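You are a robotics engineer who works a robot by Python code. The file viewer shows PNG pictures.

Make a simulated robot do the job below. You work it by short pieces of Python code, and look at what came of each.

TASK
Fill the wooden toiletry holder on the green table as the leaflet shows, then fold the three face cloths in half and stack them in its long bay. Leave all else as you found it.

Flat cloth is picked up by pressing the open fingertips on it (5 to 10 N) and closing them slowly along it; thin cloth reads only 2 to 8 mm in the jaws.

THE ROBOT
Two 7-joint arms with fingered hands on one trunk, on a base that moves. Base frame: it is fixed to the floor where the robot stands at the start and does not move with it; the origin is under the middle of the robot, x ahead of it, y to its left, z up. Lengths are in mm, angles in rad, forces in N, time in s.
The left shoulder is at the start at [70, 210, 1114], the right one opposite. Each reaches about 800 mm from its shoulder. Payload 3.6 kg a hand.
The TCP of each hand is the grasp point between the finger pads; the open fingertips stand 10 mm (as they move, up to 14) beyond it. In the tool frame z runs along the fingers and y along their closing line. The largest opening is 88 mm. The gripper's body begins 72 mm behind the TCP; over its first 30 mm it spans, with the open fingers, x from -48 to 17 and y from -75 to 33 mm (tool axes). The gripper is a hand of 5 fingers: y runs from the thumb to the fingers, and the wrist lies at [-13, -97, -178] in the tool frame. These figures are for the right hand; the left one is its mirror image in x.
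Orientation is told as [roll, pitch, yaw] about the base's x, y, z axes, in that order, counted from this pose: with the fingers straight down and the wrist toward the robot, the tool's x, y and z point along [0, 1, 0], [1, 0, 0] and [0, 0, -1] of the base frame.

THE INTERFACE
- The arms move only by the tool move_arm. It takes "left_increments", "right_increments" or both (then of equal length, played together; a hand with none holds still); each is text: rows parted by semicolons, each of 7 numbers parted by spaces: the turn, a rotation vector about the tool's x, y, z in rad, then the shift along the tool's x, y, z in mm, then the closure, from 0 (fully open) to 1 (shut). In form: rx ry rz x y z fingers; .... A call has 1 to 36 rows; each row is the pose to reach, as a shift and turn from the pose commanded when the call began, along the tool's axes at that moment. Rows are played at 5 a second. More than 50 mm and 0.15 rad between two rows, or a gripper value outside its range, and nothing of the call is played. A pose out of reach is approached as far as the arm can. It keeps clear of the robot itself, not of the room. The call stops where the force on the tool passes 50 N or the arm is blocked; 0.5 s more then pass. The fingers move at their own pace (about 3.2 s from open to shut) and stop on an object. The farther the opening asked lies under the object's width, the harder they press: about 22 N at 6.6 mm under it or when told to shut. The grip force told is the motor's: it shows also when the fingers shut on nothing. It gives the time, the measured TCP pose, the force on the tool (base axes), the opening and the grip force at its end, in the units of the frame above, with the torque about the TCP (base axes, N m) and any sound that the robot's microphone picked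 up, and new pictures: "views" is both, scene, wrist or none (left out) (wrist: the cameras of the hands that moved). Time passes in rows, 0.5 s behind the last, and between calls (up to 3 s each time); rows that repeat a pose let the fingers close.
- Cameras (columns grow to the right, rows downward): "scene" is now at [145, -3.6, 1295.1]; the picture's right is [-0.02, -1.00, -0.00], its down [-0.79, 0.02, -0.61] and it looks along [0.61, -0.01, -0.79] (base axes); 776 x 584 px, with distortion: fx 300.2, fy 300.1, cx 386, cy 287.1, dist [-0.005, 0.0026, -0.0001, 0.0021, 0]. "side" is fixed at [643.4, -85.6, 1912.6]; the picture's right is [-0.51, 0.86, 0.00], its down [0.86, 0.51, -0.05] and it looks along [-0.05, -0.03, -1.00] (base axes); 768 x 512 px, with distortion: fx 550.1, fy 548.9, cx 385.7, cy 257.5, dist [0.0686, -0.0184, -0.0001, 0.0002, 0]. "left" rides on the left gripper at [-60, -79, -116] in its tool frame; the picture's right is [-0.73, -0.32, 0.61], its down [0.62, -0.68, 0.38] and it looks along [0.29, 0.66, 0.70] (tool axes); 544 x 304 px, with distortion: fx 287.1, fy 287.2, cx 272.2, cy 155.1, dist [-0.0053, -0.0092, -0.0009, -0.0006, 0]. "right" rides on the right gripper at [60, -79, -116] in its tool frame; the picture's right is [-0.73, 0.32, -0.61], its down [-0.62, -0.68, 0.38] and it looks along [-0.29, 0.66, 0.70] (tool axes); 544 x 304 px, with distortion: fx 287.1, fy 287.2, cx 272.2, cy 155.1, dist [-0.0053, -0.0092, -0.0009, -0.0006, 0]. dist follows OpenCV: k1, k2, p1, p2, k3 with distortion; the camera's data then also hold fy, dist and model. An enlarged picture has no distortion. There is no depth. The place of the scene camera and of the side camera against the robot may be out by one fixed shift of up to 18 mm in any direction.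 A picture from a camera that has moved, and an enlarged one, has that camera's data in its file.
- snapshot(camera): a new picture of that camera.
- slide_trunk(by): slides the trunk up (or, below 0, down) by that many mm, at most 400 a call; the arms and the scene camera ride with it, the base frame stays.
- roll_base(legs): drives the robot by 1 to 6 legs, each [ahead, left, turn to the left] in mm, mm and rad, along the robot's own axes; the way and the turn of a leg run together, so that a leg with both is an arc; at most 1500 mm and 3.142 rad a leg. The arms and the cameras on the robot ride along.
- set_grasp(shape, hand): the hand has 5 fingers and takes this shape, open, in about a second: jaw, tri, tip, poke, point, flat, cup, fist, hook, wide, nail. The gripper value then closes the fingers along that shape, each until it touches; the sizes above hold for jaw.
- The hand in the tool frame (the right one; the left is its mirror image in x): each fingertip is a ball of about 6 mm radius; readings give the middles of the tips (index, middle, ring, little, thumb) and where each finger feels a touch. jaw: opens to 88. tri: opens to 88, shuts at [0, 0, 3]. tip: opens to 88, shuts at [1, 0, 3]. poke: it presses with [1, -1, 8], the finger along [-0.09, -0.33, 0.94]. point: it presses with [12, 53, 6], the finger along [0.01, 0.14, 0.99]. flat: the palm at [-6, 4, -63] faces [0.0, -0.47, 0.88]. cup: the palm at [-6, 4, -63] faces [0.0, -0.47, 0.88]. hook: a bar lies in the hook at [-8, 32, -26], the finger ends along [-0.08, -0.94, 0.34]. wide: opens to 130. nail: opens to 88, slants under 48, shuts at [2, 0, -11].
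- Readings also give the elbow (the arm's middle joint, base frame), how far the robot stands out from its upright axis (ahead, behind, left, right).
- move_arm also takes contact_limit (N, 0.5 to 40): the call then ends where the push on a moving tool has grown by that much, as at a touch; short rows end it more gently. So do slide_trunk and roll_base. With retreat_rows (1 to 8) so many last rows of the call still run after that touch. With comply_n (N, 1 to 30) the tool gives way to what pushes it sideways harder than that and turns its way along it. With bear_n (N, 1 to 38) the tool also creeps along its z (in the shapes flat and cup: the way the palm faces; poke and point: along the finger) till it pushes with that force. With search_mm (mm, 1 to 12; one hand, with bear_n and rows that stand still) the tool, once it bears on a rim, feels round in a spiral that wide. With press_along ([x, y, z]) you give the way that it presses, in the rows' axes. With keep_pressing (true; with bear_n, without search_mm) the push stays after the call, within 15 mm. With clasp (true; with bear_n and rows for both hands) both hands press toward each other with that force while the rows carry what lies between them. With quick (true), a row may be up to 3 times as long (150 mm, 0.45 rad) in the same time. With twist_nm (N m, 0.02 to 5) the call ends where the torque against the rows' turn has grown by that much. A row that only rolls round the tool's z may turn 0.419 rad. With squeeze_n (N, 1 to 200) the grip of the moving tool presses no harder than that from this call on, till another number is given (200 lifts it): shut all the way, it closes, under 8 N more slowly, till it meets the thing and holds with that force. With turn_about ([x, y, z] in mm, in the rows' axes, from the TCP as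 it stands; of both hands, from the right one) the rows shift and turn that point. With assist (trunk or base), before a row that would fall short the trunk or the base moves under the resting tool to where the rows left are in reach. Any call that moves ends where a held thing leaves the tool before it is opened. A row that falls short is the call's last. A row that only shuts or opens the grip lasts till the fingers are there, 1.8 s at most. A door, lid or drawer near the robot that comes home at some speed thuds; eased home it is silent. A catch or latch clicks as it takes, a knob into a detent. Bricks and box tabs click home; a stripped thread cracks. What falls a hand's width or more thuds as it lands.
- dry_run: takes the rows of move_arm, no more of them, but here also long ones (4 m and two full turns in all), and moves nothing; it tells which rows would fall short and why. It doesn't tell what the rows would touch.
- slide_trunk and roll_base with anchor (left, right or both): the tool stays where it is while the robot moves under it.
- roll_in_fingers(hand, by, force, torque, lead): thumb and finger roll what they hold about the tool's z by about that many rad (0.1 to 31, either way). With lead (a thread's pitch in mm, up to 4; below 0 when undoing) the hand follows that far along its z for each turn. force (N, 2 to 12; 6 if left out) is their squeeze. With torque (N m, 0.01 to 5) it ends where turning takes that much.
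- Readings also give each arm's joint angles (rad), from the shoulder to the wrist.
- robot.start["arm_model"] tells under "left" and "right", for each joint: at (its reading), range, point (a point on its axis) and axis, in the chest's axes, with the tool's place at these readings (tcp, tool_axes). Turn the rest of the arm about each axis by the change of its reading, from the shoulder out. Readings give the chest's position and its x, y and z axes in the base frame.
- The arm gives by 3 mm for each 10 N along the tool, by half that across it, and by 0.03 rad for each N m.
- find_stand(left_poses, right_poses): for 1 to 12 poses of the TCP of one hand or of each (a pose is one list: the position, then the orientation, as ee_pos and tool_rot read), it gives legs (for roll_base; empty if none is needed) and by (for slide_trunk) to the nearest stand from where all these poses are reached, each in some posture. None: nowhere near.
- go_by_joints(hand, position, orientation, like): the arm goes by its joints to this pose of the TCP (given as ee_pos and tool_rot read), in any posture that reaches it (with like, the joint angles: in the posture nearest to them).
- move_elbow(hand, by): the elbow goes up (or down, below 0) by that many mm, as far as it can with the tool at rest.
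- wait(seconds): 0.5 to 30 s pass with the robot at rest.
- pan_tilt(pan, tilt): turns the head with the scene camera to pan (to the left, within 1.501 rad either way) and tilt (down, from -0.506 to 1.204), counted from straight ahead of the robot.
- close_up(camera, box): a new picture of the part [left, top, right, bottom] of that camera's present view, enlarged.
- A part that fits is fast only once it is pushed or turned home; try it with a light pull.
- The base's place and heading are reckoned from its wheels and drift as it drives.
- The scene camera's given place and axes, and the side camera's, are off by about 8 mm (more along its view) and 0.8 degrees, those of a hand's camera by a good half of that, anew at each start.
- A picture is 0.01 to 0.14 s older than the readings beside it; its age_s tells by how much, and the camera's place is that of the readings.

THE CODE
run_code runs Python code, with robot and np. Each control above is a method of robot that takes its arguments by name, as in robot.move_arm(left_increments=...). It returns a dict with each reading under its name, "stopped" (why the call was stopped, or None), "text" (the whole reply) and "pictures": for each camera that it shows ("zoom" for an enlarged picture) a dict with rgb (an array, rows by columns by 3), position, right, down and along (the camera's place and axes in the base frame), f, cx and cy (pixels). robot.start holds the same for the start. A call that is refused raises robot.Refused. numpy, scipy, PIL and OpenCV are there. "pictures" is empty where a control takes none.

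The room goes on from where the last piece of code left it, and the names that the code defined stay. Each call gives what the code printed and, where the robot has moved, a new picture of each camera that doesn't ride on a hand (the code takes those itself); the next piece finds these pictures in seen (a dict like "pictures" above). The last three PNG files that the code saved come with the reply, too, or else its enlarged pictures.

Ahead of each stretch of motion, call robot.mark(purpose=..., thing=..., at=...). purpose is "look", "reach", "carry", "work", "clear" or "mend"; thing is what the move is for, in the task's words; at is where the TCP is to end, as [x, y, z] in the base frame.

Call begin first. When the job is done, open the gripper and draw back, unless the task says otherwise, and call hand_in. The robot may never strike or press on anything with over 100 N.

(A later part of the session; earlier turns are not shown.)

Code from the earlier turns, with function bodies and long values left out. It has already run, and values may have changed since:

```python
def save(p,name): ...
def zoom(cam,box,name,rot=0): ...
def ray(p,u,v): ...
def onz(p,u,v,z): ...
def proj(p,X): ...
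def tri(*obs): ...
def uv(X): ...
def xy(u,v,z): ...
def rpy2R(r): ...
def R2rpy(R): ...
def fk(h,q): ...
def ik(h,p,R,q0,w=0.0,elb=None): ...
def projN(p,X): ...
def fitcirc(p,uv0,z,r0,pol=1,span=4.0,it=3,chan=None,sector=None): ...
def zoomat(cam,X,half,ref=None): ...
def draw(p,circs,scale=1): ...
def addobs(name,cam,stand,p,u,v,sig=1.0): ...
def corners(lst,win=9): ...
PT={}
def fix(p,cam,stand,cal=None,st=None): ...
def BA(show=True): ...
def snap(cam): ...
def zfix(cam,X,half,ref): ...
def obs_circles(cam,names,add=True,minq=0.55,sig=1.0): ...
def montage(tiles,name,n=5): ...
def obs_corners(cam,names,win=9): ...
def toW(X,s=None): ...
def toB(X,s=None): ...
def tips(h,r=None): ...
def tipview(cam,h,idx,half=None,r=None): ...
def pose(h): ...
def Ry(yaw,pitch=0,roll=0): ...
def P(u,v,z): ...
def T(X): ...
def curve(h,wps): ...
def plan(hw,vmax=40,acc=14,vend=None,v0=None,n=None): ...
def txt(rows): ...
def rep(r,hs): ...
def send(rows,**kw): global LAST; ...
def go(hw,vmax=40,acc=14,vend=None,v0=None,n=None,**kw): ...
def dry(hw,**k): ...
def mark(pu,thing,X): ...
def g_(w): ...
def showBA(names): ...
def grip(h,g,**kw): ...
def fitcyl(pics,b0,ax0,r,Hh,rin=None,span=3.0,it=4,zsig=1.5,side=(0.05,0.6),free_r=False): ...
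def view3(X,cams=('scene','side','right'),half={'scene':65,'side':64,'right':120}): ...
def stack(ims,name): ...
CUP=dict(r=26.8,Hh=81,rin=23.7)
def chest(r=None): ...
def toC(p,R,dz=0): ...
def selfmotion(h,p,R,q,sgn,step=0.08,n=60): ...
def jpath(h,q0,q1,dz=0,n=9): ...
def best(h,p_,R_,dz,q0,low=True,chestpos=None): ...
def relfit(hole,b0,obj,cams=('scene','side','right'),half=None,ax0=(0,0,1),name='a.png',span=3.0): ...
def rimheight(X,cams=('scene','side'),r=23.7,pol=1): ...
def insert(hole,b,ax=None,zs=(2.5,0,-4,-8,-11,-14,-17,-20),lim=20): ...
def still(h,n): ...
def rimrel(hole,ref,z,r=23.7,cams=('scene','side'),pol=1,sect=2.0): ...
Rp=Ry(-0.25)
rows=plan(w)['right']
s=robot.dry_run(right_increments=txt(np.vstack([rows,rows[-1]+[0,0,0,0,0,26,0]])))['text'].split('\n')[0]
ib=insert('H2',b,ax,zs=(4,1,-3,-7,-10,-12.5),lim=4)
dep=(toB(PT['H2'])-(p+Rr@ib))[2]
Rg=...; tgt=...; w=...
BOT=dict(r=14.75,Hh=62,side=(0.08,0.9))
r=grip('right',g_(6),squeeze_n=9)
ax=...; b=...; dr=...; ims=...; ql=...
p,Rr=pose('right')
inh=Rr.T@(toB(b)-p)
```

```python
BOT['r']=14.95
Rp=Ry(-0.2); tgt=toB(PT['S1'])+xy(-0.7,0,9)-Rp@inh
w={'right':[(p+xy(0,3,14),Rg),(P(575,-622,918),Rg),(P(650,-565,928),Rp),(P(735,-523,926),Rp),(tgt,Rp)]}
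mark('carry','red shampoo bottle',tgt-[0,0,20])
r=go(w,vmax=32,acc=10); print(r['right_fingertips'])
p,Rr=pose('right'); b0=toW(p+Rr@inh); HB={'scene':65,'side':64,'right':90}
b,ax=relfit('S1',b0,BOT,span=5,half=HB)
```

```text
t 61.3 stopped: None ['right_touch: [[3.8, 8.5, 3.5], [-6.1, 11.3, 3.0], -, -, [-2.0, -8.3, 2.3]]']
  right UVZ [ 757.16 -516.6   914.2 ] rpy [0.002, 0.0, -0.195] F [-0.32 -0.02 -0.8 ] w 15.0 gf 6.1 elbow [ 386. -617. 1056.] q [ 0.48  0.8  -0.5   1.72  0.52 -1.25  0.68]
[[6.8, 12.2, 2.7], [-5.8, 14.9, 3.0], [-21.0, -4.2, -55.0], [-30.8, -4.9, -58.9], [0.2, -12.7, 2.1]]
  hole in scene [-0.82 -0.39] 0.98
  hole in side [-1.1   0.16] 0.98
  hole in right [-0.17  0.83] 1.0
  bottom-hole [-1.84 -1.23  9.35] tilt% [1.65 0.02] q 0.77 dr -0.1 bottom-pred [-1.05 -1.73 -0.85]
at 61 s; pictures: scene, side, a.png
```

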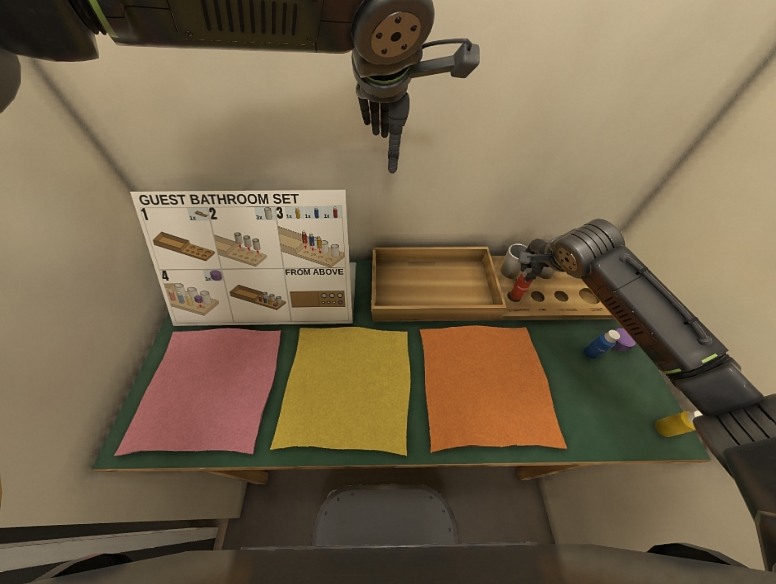

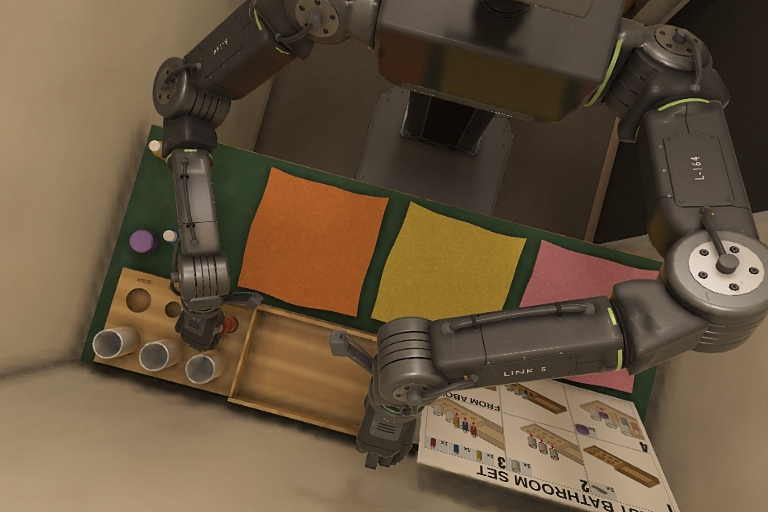

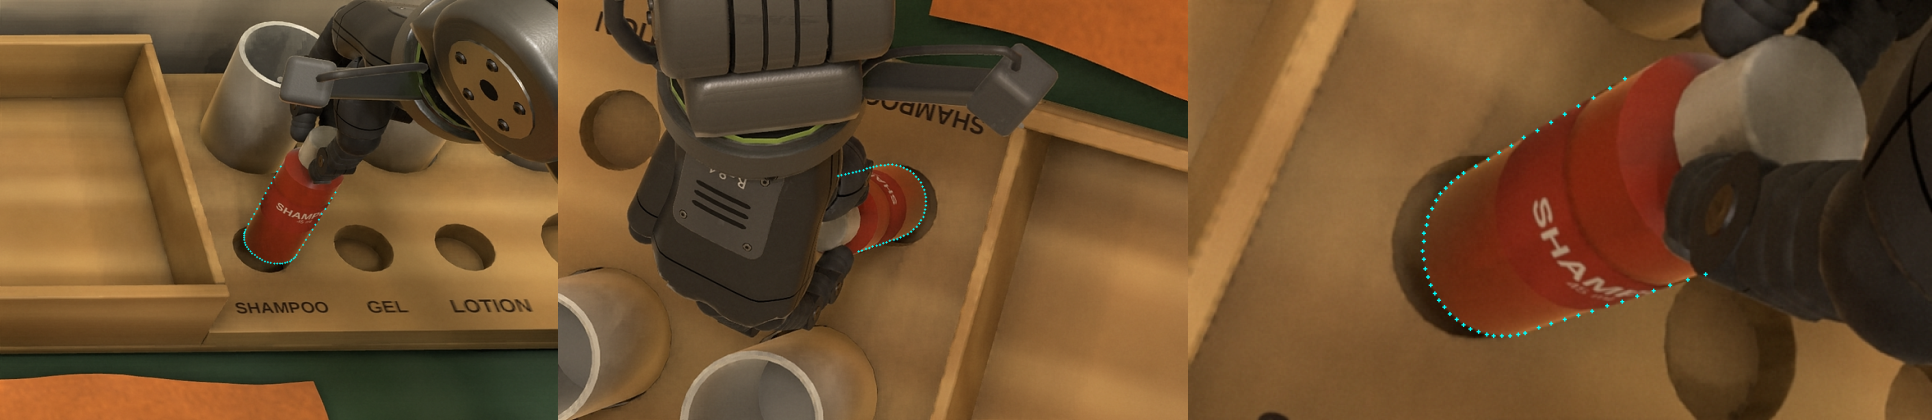

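```python
ib=insert('S1',b,ax,zs=(4,1,-3,-7,-10,-12.5),lim=3.5)
p,Rr=pose('right'); dep=(toB(PT['S1'])-(p+Rr@ib))[2]
def capview(k):
    p_,q=zfix('right',PT[k]-[0,0,30],110,snap('right')); return draw(q,[(PT[k],10.2),(PT[k]-[0,0,84],14.9),(PT[k]-[0,0,22],14.9)])
def seatview(hole):
    ims=[]
    for cam in('scene','side'):
        p_,q=zfix(cam,PT[hole]+[0,0,35],65,snap(cam)); ims.append(draw(q,[(PT[hole]+xy(-0.7,0,73.5),10.2)]))
    return ims
if dep>8.5:
    mark('clear','red shampoo bottle',p+[0,0,35])
    r=grip('right',g_(38))
    p,Rr=pose('right'); c=uv(PT['blue']); Rg=Ry(-0.2); tgt=P(c[0],c[1],884)+Rg[:,1]*0.3
    mark('reach','blue gel bottle',tgt)
    w={'right':[(p+[0,0,22],Rr,g_(38)),(P(725,-545,932),Rg,g_(40)),(P(640,-632,932),Rg,g_(40)),(tgt+[0,0,28],Rg,g_(40))]}
    r=go(w,vmax=35,acc=12)
    stack(seatview('S1')+[capview('blue')],'a.png')
```

```text
t 63.1 stopped: None ['right_touch: [[4.9, 9.4, 3.2], [-6.6, 10.0, 2.9], -, -, [-1.2, -9.1, 2.1]]']
  right UVZ [ 757.4  -515.74  893.  ] rpy [0.005, -0.019, -0.195] F [0.22 0.04 1.8 ] w 15.0 gf 6.7 elbow [ 381. -614. 1048.] q [ 0.44  0.78 -0.51  1.69  0.47 -1.18  0.7 ]
  bottom under the top by [ 0.06  0.42 11.89]
t 65.0 stopped: None []
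  right UVZ [ 757.55 -515.57  891.9 ] rpy [0.005, -0.017, -0.196] F [0.15 0.17 0.  ] w 38.1 gf 0.0 elbow [ 381. -613. 1048.] q [ 0.44  0.78 -0.51  1.69  0.47 -1.18  0.7 ]
t 67.5 stopped: None []
  right UVZ [ 616.54 -655.59  912.3 ] rpy [0.0, -0.002, -0.202] F [-0.14  0.25 -0.2 ] w 38.8 gf 0.2 elbow [ 242. -707. 1176.] q [-0.67  1.33  0.31  1.96  0.8  -0.78  0.76]
at 67 s; pictures: scene, side, a.png
```

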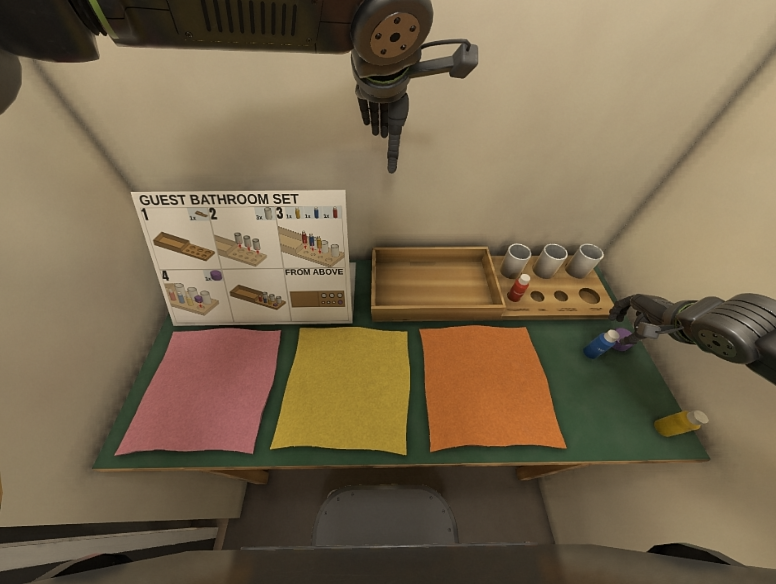

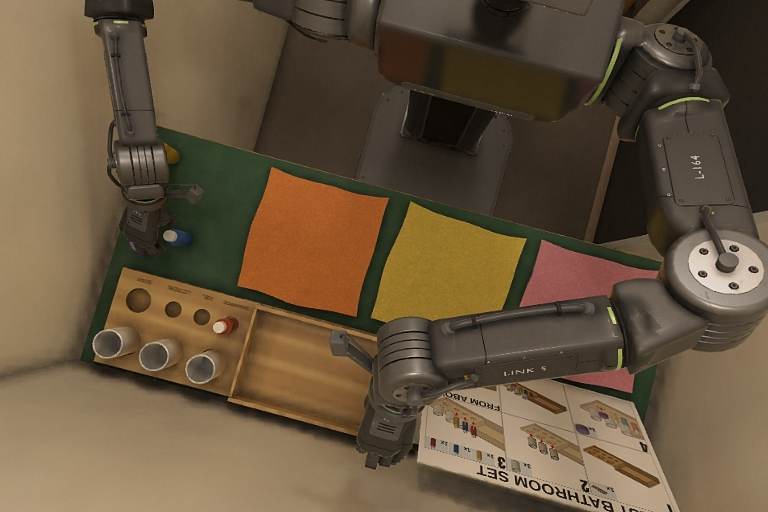

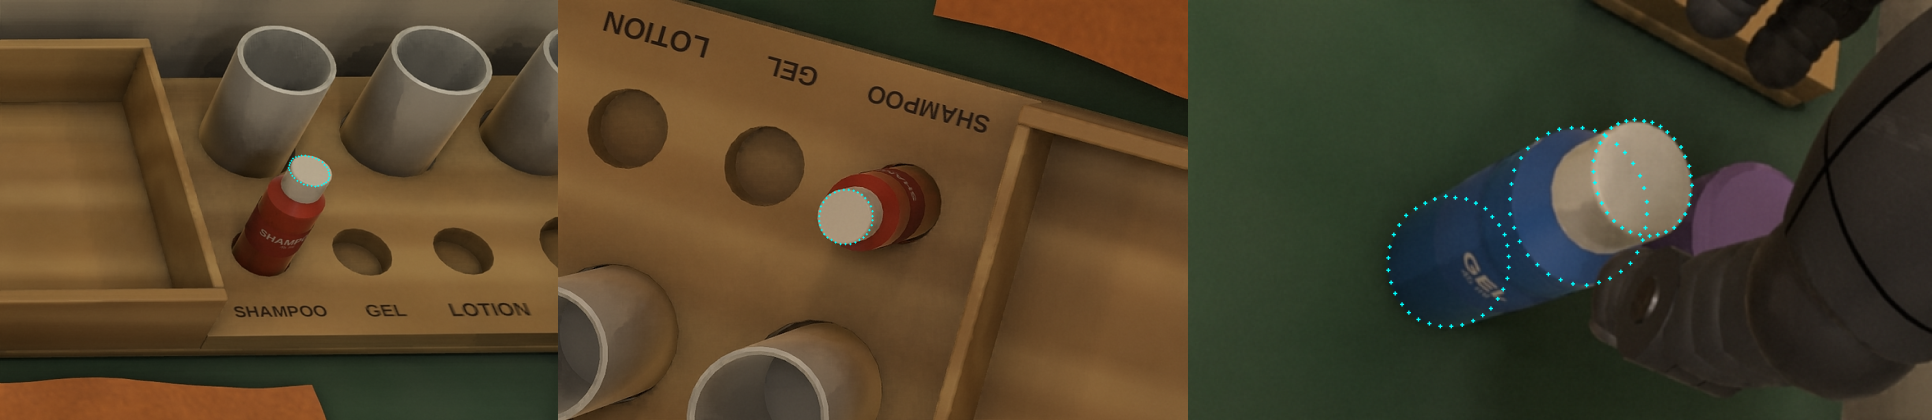

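```python
def take_bottle(k,hole,via,thing,Rp):
    global b,ax,inh
    r=go({'right':[(tgt,Rg,g_(32))]},vmax=20,acc=10)
    r=grip('right',g_(6),squeeze_n=9); print(r['right_fingertips'])
    p,Rr=pose('right'); inh=np.array([0,-2.0,p[2]-804.0]); t2=toB(PT[hole])+xy(-0.3,0.3,9)-Rp@inh
    w={'right':[(p+xy(0,2,14),Rg)]+via+[(t2,Rp)]}
    rows=plan(w,vmax=32,acc=10)['right']; s=robot.dry_run(right_increments=txt(np.vstack([rows,rows[-1]+[0,0,0,0,0,26,0]])))['text'].split('\n')[0]; print(s)
    if 'every row' in s and 12<r['right_grip_width']<21 and r.get('right_touch'):
        mark('carry',thing,t2-[0,0,20]); r=go(w,vmax=32,acc=10); print(r['right_fingertips'])
        p,Rr=pose('right'); b,ax=relfit(hole,toW(p+Rr@inh),BOT,span=5,half=HB)
take_bottle('blue','S2',[(P(645,-635,920),Rg),(P(735,-583,926),Ry(-0.2))],'blue gel bottle',Ry(-0.2))
```

```text
t 69.6 stopped: None []
  right UVZ [ 616.1  -655.68  883.7 ] rpy [-0.002, 0.0, -0.202] F [0.21 0.77 0.4 ] w 32.5 gf 0.0 elbow [ 252. -707. 1172.] q [-0.54  1.34  0.1   1.91  0.73 -0.7   0.82]
t 71.0 stopped: None ['right_touch: [[4.0, 9.7, 3.3], [-5.4, 11.4, 3.9], -, -, [-0.1, -8.7, 2.6]]']
  right UVZ [ 615.94 -655.53  883.4 ] rpy [-0.002, 0.0, -0.202] F [-0.38  0.52  0.4 ] w 16.1 gf 6.3 elbow [ 251. -707. 1172.] q [-0.55  1.34  0.1   1.91  0.72 -0.7   0.82]
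[[6.9, 12.1, 2.6], [-6.9, 14.0, 4.5], [-21.0, -6.3, -52.7], [-30.4, -6.5, -56.3], [0.0, -14.2, 1.6]]
every row is in reach
t 73.5 stopped: None ['right_touch: [[4.5, 9.2, 2.7], [-6.5, 10.2, 3.6], -, -, [-0.4, -8.5, 2.0]]']
  right UVZ [ 757.68 -573.36  914.2 ] rpy [0.0, 0.002, -0.194] F [-0.61  0.06 -0.4 ] w 15.0 gf 5.9 elbow [ 375. -641. 1078.] q [ 0.47  0.91 -0.48  1.63  0.64 -1.13  0.6 ]
[[6.9, 12.1, 2.6], [-6.9, 14.0, 4.5], [-20.8, -4.6, -54.9], [-30.8, -3.4, -59.5], [-0.8, -13.3, 1.8]]
  hole in scene [-0.7  -0.42] 1.0
  hole in side [-0.93  0.03] 1.0
  hole in right [-0.22  0.51] 0.98
  bottom-hole [1.32 0.73 9.07] tilt% [-2.23 -1.29] q 0.71 dr 0.01 bottom-pred [ 1.99 -0.03 -0.84]
at 73 s; pictures: scene, side, a.png
```

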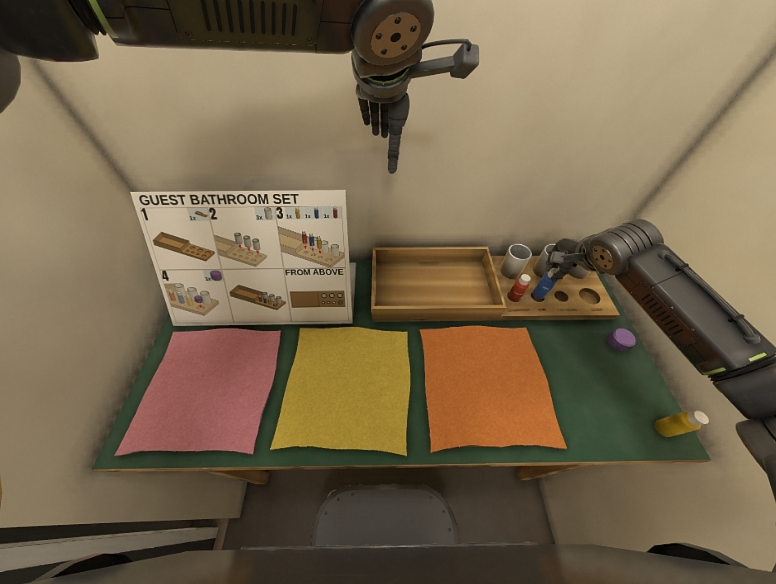

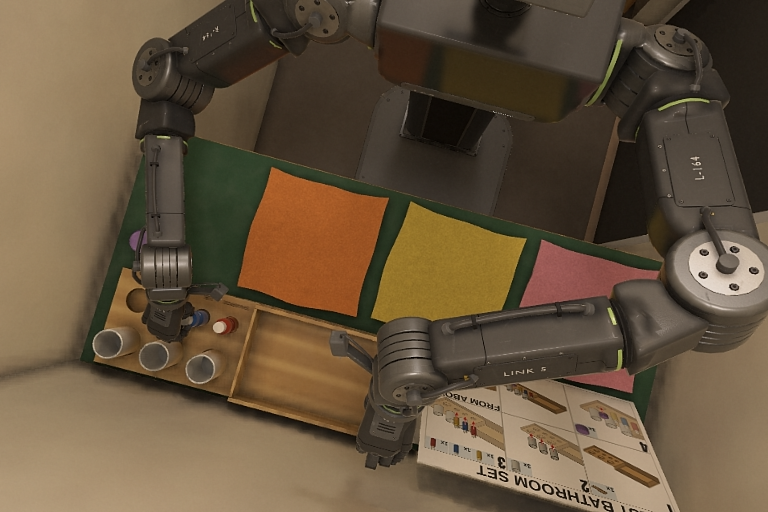

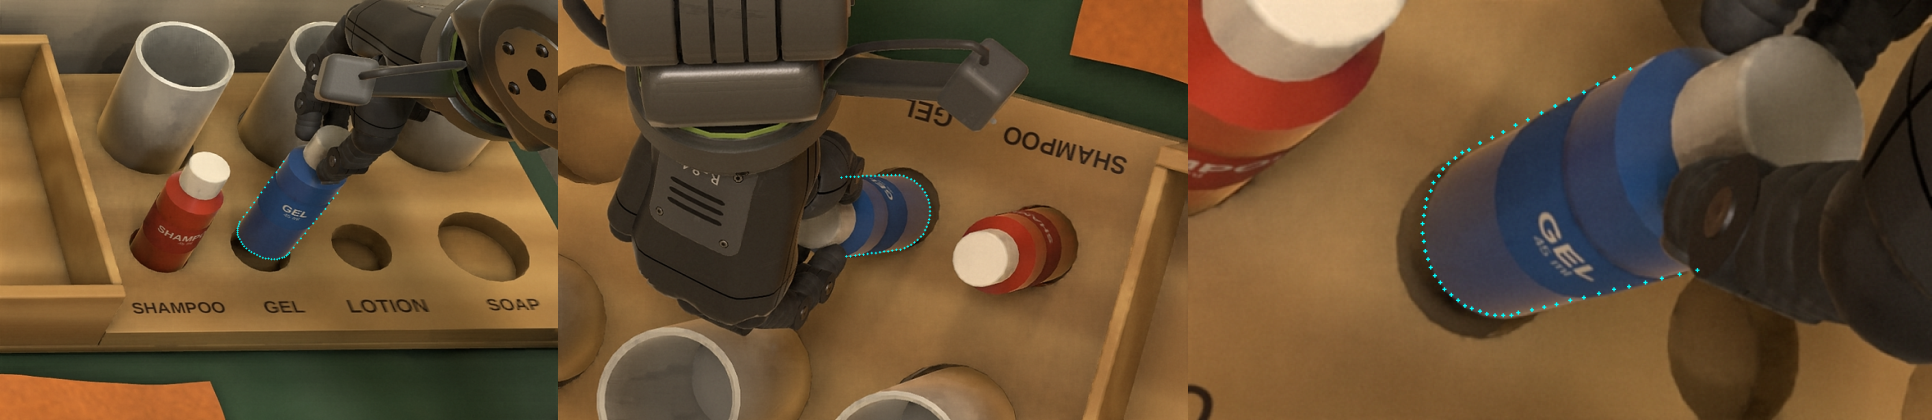

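```python
ib=insert('S2',b,ax,zs=(4,1,-3,-7,-10,-12.5),lim=3.5)
p,Rr=pose('right'); dep=(toB(PT['S2'])-(p+Rr@ib))[2]
if dep>8.5:
    mark('clear','blue gel bottle',p+[0,0,35])
    r=grip('right',g_(38))
    p,Rr=pose('right'); c=uv(PT['yel']); Rg=Ry(-0.25); tgt=P(c[0],c[1],884)+Rg[:,1]*0.3
    mark('reach','yellow lotion bottle',tgt)
    wl=[(p+[0,0,22],Rr,g_(38)),(P(715,-595,930),Rg,g_(40)),(P(495,-715,930),Rg,g_(40)),(tgt+[0,0,28],Rg,g_(40))]
    rows=plan({'right':wl+[(tgt,Rg),(P(520,-700,920),Rg),(P(756,-631,914),Rg),(P(756,-631,890),Rg)]})['right']
    s=robot.dry_run(right_increments=txt(rows))['text'].split('\n')[0]; print(len(rows),s)
    if 'every row' in s:
        r=go({'right':wl},vmax=35,acc=12); print(r['stands out'])
        stack(seatview('S2')+[capview('yel')],'a.png')
```

```text
t 75.5 stopped: None ['right_touch: [[3.4, 9.1, 2.8], [-6.0, 11.4, 2.9], -, -, [-0.4, -9.3, 3.0]]']
  right UVZ [ 758.23 -572.89  893.  ] rpy [-0.017, 0.019, -0.194] F [-0.56 -0.16  1.6 ] w 15.4 gf 6.1 elbow [ 378. -634. 1071.] q [ 0.47  0.88 -0.51  1.58  0.61 -1.11  0.58]
  bottom under the top by [-0.26 -0.12 12.11]
t 77.4 stopped: None []
  right UVZ [ 758.13 -572.86  892.  ] rpy [-0.017, 0.019, -0.194] F [ 0.26 -0.18  0.8 ] w 36.8 gf 0.0 elbow [ 378. -633. 1070.] q [ 0.47  0.87 -0.51  1.58  0.61 -1.11  0.59]
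22 every row is in reach
t 80.7 stopped: None []
  right UVZ [ 461.01 -727.14  912.5 ] rpy [0.002, -0.002, -0.25] F [0.23 0.46 0.1 ] w 38.5 gf 0.0 elbow [ 193. -696. 1330.] q [ 0.66  2.03 -1.62  2.06 -0.11 -0.19  1.86]
[640.0, 270.0, 320.0, 580.0]
at 81 s; pictures: scene, side, a.png
```

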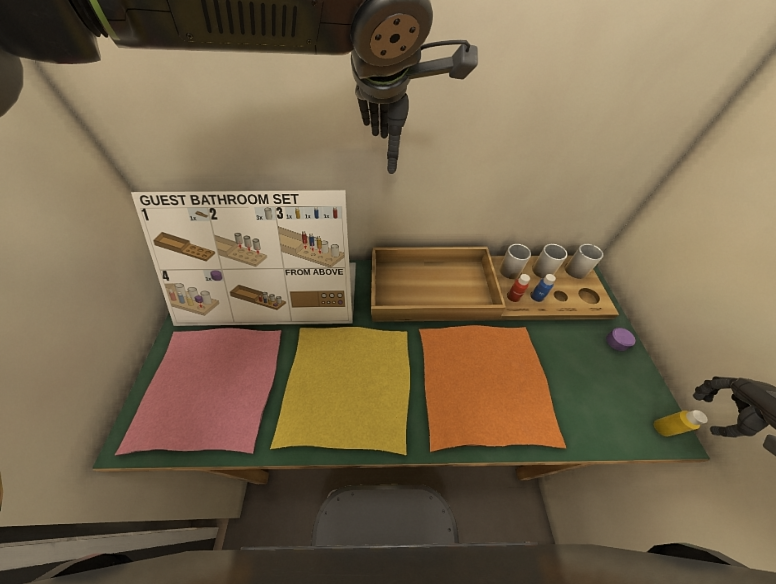

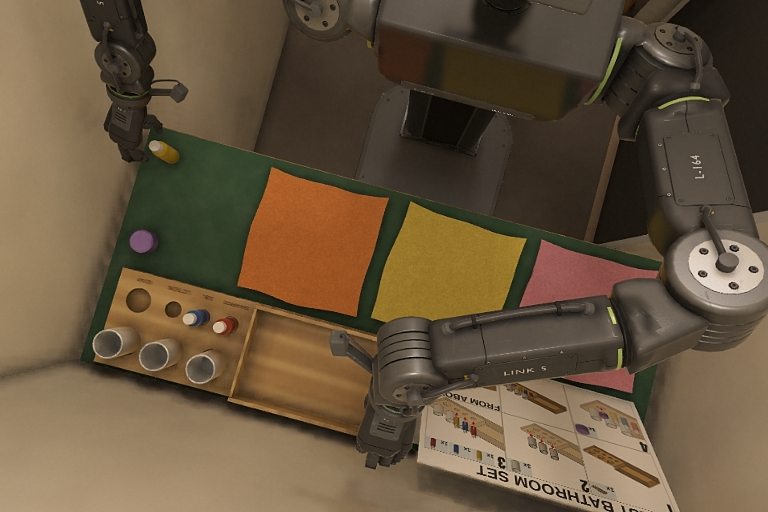

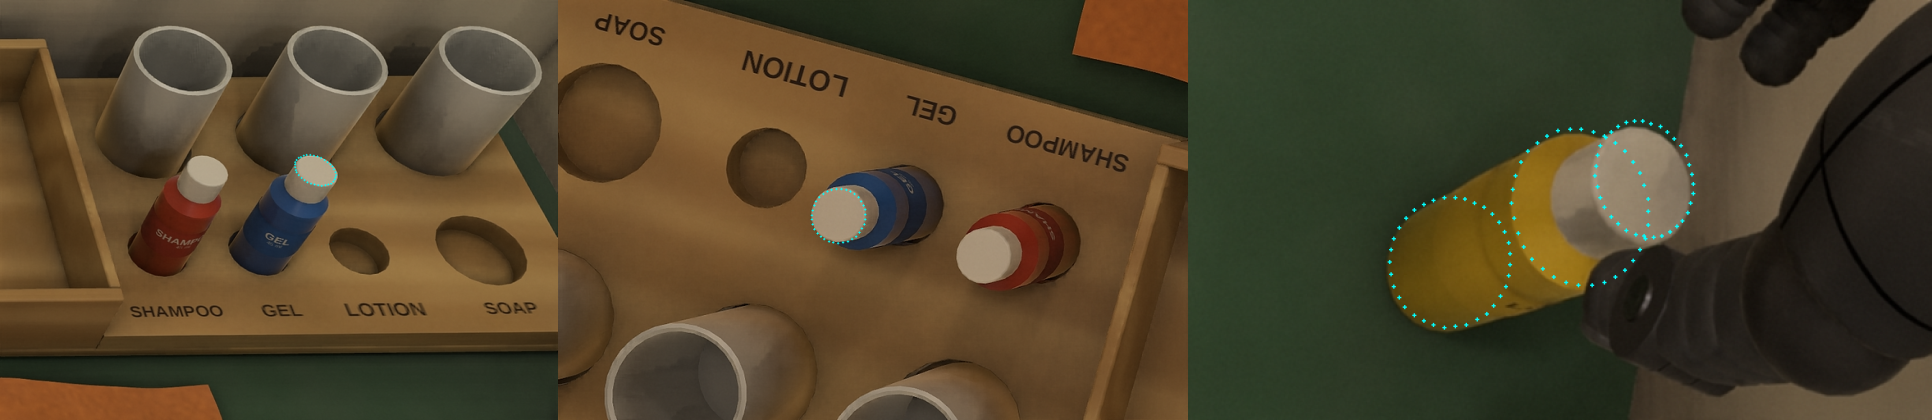

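```python
tgt=tgt-Rg[:,1]*1.0
take_bottle('yel','S3',[(P(510,-705,920),Rg),(P(630,-660,928),Ry(-0.22)),(P(735,-635,926),Ry(-0.2))],'yellow lotion bottle',Ry(-0.2))
```

```text
t 82.1 stopped: None []
  right UVZ [ 459.79 -728.57  883.7 ] rpy [0.002, -0.002, -0.25] F [-0.09  0.44  0.4 ] w 31.1 gf 0.0 elbow [ 194. -702. 1303.] q [ 0.79  1.96 -1.76  2.   -0.18 -0.21  1.88]
t 83.4 stopped: None ['right_touch: [[5.0, 8.8, 3.5], [-5.8, 10.1, 3.3], -, -, [-0.1, -9.1, 2.3]]']
  right UVZ [ 459.86 -728.69  883.5 ] rpy [0.002, 0.0, -0.25] F [0.03 0.1  0.3 ] w 16.4 gf 6.5 elbow [ 195. -703. 1303.] q [ 0.78  1.96 -1.76  2.   -0.18 -0.21  1.88]
[[8.7, 12.5, 2.6], [-7.2, 14.6, 3.1], [-20.9, -5.8, -49.8], [-30.3, -7.3, -55.7], [0.5, -13.9, 2.5]]
every row is in reach
t 86.9 stopped: None ['right_touch: [[5.0, 8.9, 2.2], [-4.8, 10.1, 3.1], -, -, [-0.4, -10.3, 2.1]]']
  right UVZ [ 758.17 -631.76  912.2 ] rpy [-0.004, 0.0, -0.199] F [-0.6   0.48 -0.6 ] w 15.0 gf 6.6 elbow [ 367. -651. 1088.] q [ 0.45  0.96 -0.42  1.51  0.75 -1.04  0.45]
[[6.7, 12.0, 3.0], [-7.2, 14.6, 3.1], [-20.5, -3.7, -54.7], [-30.7, -5.9, -59.2], [0.5, -13.9, 2.5]]
  hole in scene [-0.89 -0.41] 1.0
  hole in side [-1.05  0.07] 1.0
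  hole in right [-0.4   0.15] 1.0
  bottom-hole [ 0.85 -0.09  7.13] tilt% [0.09 0.46] q 0.87 dr -0.02 bottom-pred [ 1.1   0.01 -0.68]
at 87 s; pictures: scene, side, a.png
```

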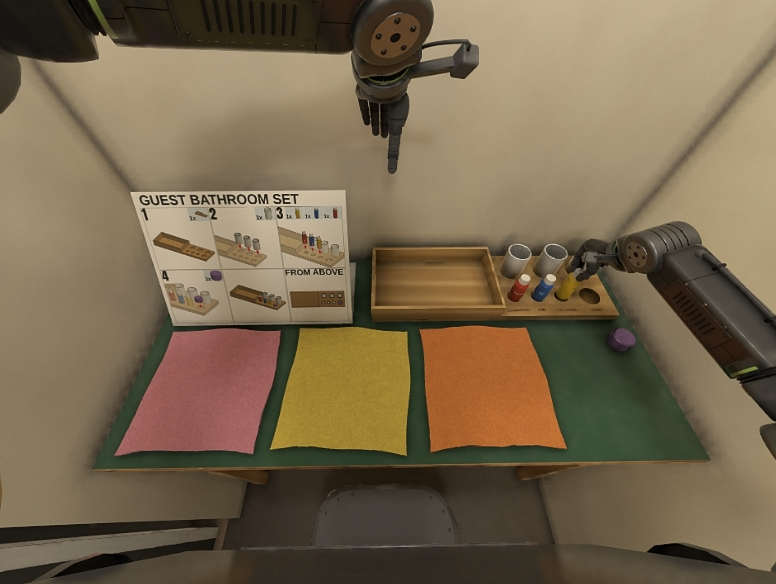

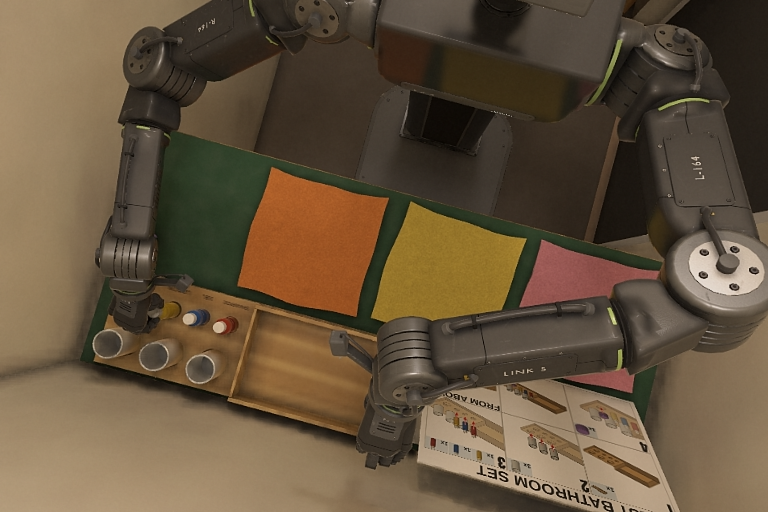

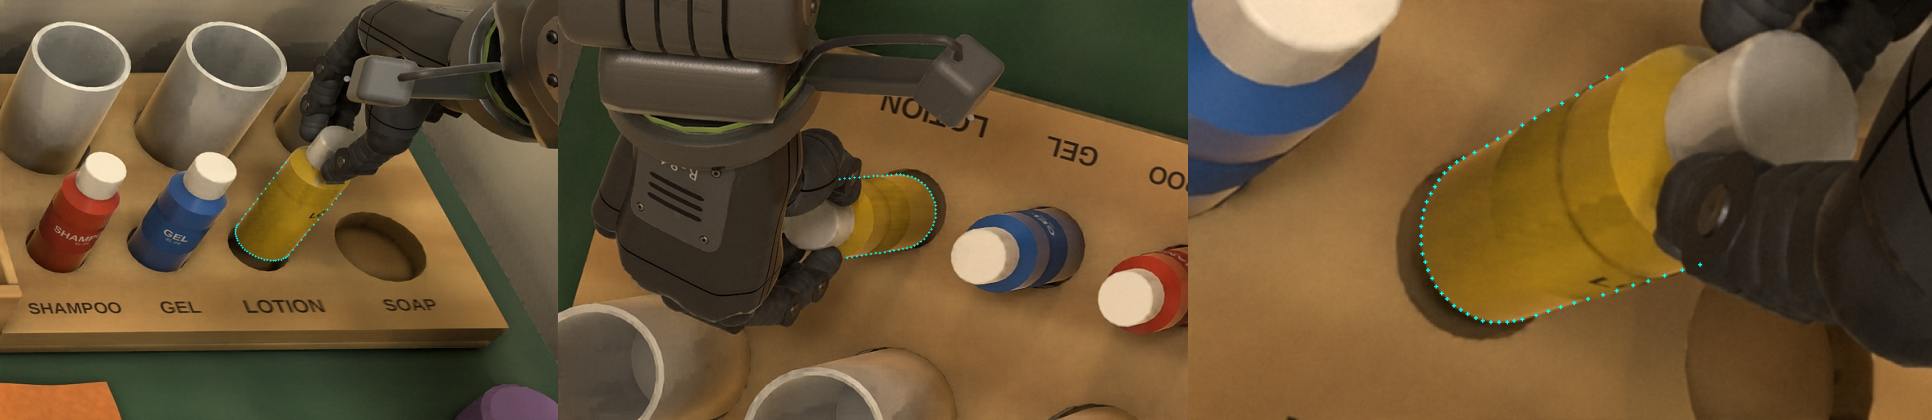

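```python
ib=insert('S3',b,ax,zs=(3,0,-3,-7,-10,-12.5),lim=3.5)
p,Rr=pose('right'); dep=(toB(PT['S3'])-(p+Rr@ib))[2]
if dep>8.5:
    mark('clear','yellow lotion bottle',p+[0,0,35])
    r=grip('right',g_(38))
    p,Rr=pose('right'); c=uv(PT['jar']); Rg=Ry(-0.35); tgt=P(c[0],c[1],825.5)+Rg[:,1]*1
    mark('reach','soap jar',tgt)
    wl=[(p+[0,0,22],Rr,g_(40)),(P(715,-665,925),Ry(-0.25),g_(52)),(P(655,-718,895),Rg,g_(62)),(tgt+[0,0,32],Rg,g_(64))]
    rows=plan({'right':wl+[(tgt,Rg),(P(670,-722,865),Rg),(P(756,-701,860),Ry(-0.7)),(P(756,-701,830),Ry(-0.7))]})['right']
    s=robot.dry_run(right_increments=txt(rows))['text'].split('\n')[0]; print(len(rows),s)
    if 'every row' in s:
        r=go({'right':wl},vmax=35,acc=12)
        J=PT['jar']; ims=[]
        for q in view3(J-[0,0,10],('scene','right'),{'scene':65,'right':80}): ims.append(draw(q,[(J,20),(J-[0,0,3],22.8),(J-[0,0,25],22.8)]))
        stack(seatview('S3')[:1]+ims,'a.png')
```

```text
t 88.5 stopped: None ['right_touch: [[5.2, 8.6, 3.0], [-4.6, 9.5, 3.7], -, -, [0.1, -10.5, 2.0]]']
  right UVZ [ 757.55 -632.53  892.9 ] rpy [-0.004, 0.0, -0.199] F [-0.02  0.32  0.2 ] w 15.0 gf 7.0 elbow [ 366. -648. 1082.] q [ 0.43  0.94 -0.43  1.47  0.73 -0.99  0.44]
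  bottom under the top by [-0.23  0.85 12.17]
t 90.3 stopped: None []
  right UVZ [ 757.55 -632.53  893.  ] rpy [-0.004, 0.0, -0.201] F [-0.13  0.66  0.4 ] w 38.1 gf 0.0 elbow [ 366. -648. 1082.] q [ 0.43  0.94 -0.43  1.47  0.73 -1.    0.44]
14 every row is in reach
t 92.7 stopped: None []
  right UVZ [ 642.4  -729.24  856.3 ] rpy [0.004, 0.007, -0.347] F [-0.44 -0.09  0.5 ] w 62.6 gf 0.0 elbow [ 272. -697. 1140.] q [-0.17  1.25 -0.17  1.58  0.85 -0.68  0.64]
at 93 s; pictures: scene, side, a.png
```

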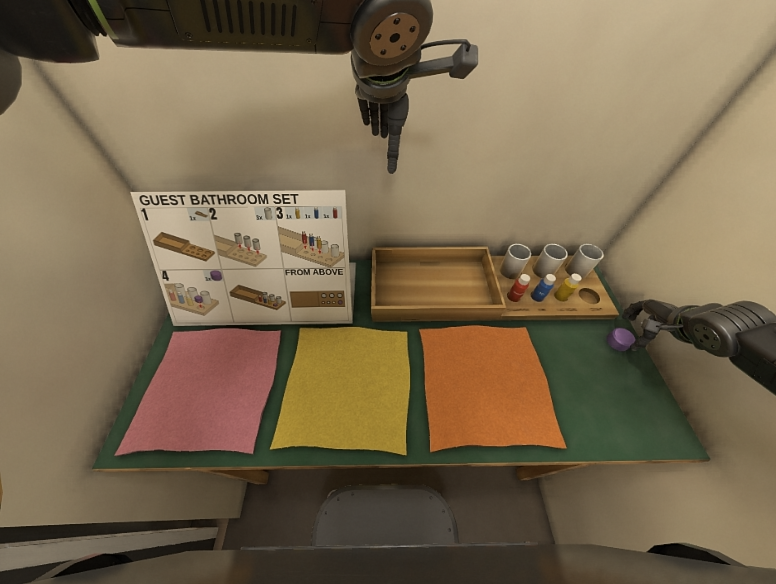

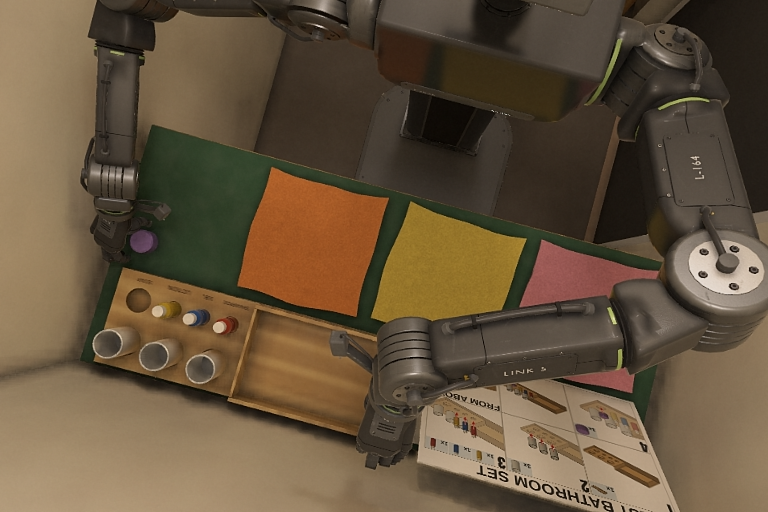

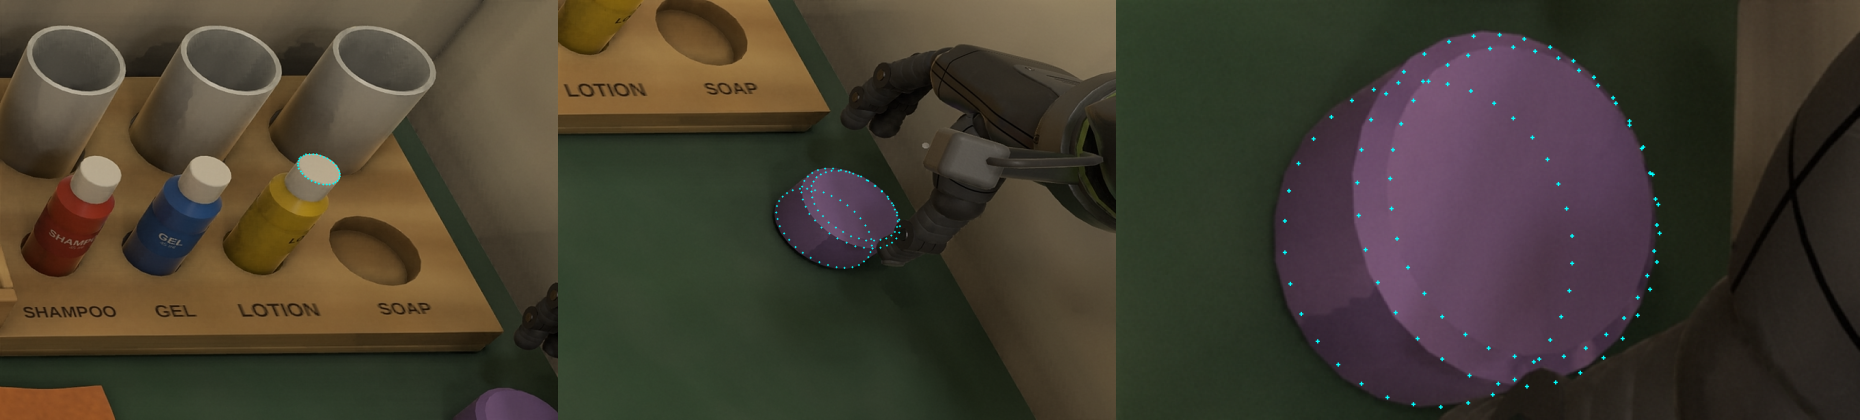

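```python
JAR=dict(r=22.8,Hh=22,side=(0.1,0.9))
r=go({'right':[(tgt+xy(-0.4,0.5,0.3),Rg,g_(56))]},vmax=20,acc=10)
r=grip('right',g_(32),squeeze_n=10); print(r['right_fingertips'])
b,ax,ql,ims,dr=fitcyl(view3(J-[0,0,12],half=HB),np.r_[J[:2],804.5],[0,0,1],span=3,**JAR); print(uv(b),uv(ax)*100,ql,dr); stack(ims,'b.png')
p,Rr=pose('right'); inh=Rr.T@(toB(b)-p); print('in hand',inh)
if r.get('right_touch') and 34<r['right_grip_width']<46:
    Rp=Ry(-0.7); t2=toB(PT['soap'])+xy(-0.3,0,8)-Rp@inh
    mark('carry','soap jar',t2-[0,0,19])
    r=go({'right':[(p+[0,0,20],Rg),(P(680,-720,866),Ry(-0.48)),(P(738,-705,866),Ry(-0.68)),(t2,Rp)]},vmax=28,acc=10); print(r['right_fingertips'])
    p,Rr=pose('right'); b,ax=relfit('soap',toW(p+Rr@inh),JAR,span=3,half=HB)
```

```text
t 94.0 stopped: None []
  right UVZ [ 643.32 -729.29  826.4 ] rpy [0.0, -0.002, -0.347] F [-0.41  0.01  0.3 ] w 55.6 gf 0.1 elbow [ 274. -687. 1115.] q [-0.12  1.17 -0.22  1.51  0.79 -0.65  0.61]
t 95.6 stopped: None ['right_touch: [[4.1, 20.8, 4.0], [-6.6, 22.2, 2.5], -, -, [-1.4, -22.7, 2.3]]']
  right UVZ [ 643.23 -729.26  826.3 ] rpy [0.0, -0.002, -0.347] F [-0.19  0.05  0.  ] w 38.8 gf 9.8 elbow [ 274. -687. 1115.] q [-0.12  1.16 -0.22  1.51  0.79 -0.65  0.61]
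[[7.0, 24.9, 3.6], [-8.1, 25.8, 2.8], [-20.3, -6.2, -50.9], [-29.8, -7.2, -55.5], [-0.7, -26.6, 2.1]]
[ 641.08 -728.85  804.63] [-0.31  1.27 99.99] 0.7467532467532467 -0.11236219622796689
in hand [-0.35 -2.2  21.67]
t 97.9 stopped: None ['right_touch: [[5.5, 21.1, 4.5], [-7.5, 21.5, 2.5], -, -, [-1.1, -22.8, 2.1]]']
  right UVZ [ 757.45 -702.9   854.4 ] rpy [0.002, 0.003, -0.698] F [-0.14  0.25  0.  ] w 38.8 gf 9.6 elbow [ 382. -624. 1062.] q [ 0.46  0.82 -0.36  1.24  0.43 -1.06  0.81]
[[7.0, 24.9, 3.6], [-8.1, 25.8, 2.8], [-21.3, -4.0, -54.8], [-31.3, -5.0, -58.4], [-0.9, -27.5, 0.9]]
  hole in scene [-0.72 -0.37] 1.0
  hole in side [-0.65  0.05] 0.5
  hole in right [0.49 0.8 ] 0.82
  bottom-hole [-2.53 -0.72  7.99] tilt% [2.52 0.53] q 0.68 dr -0.06 bottom-pred [-1.6  -0.39  0.13]
at 98 s; pictures: scene, side, b.png, a.png
```

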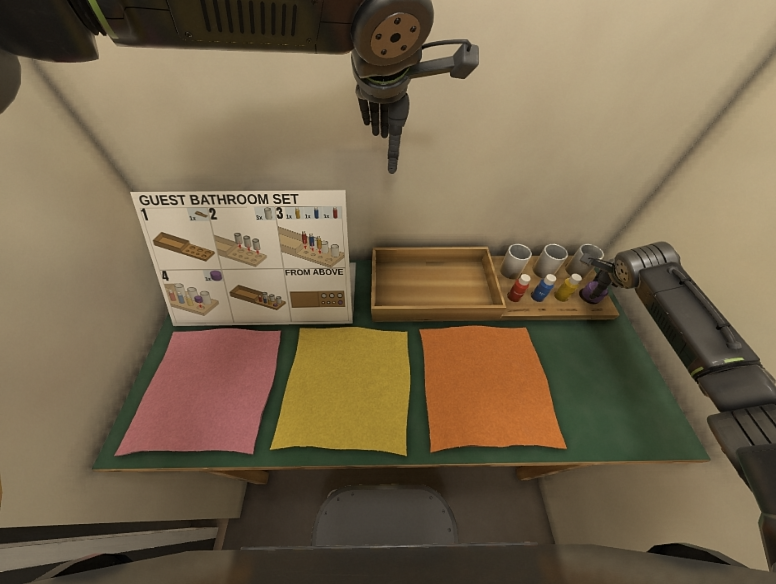

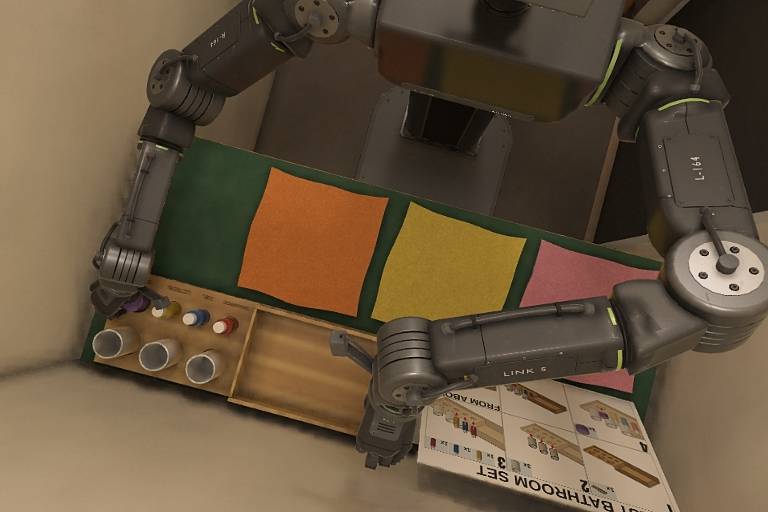

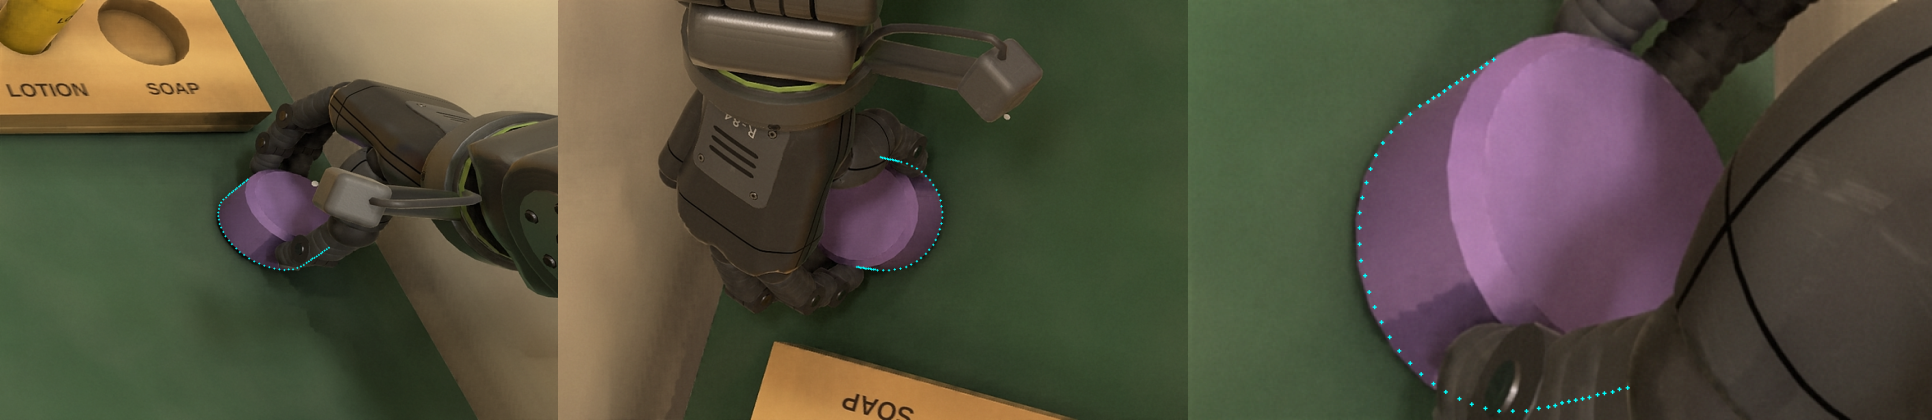

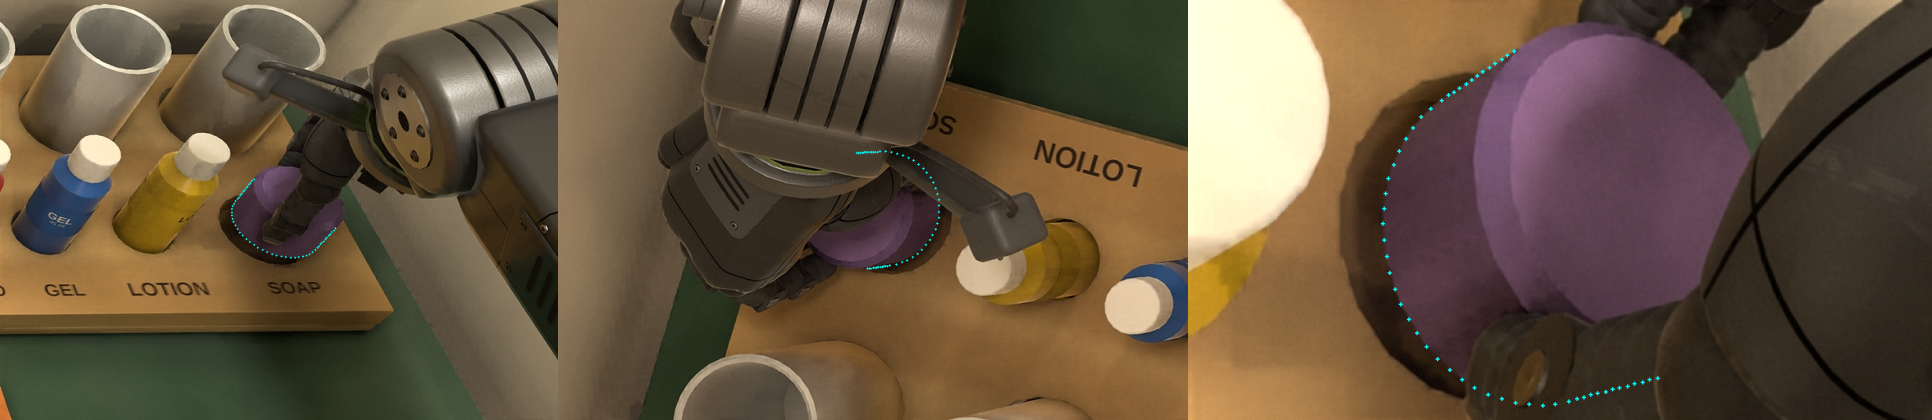

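```python
ib=insert('soap',b+xy(0.4,0.1,0),None,zs=(3.5,0.5,-3,-7,-10,-12),lim=3.5)
p,Rr=pose('right'); dep=(toB(PT['soap'])-(p+Rr@ib))[2]
stack([q['rgb'].astype(np.uint8) for q in view3(PT['soap']+[0,0,8],half=HB)],'a.png')
```

```text
t 99.8 stopped: None ['right_touch: [[4.8, 21.2, 3.6], [-6.9, 22.4, 3.5], -, -, [-0.4, -22.9, 1.2]]']
  right UVZ [ 759.63 -702.15  835.6 ] rpy [0.004, 0.0, -0.705] F [-0.05 -0.19  2.4 ] w 38.8 gf 9.4 elbow [ 387. -616. 1056.] q [ 0.47  0.78 -0.38  1.17  0.4  -1.01  0.82]
  bottom under the top by [-0.13 -0.14 10.82]
at 100 s; pictures: scene, side, a.png
```

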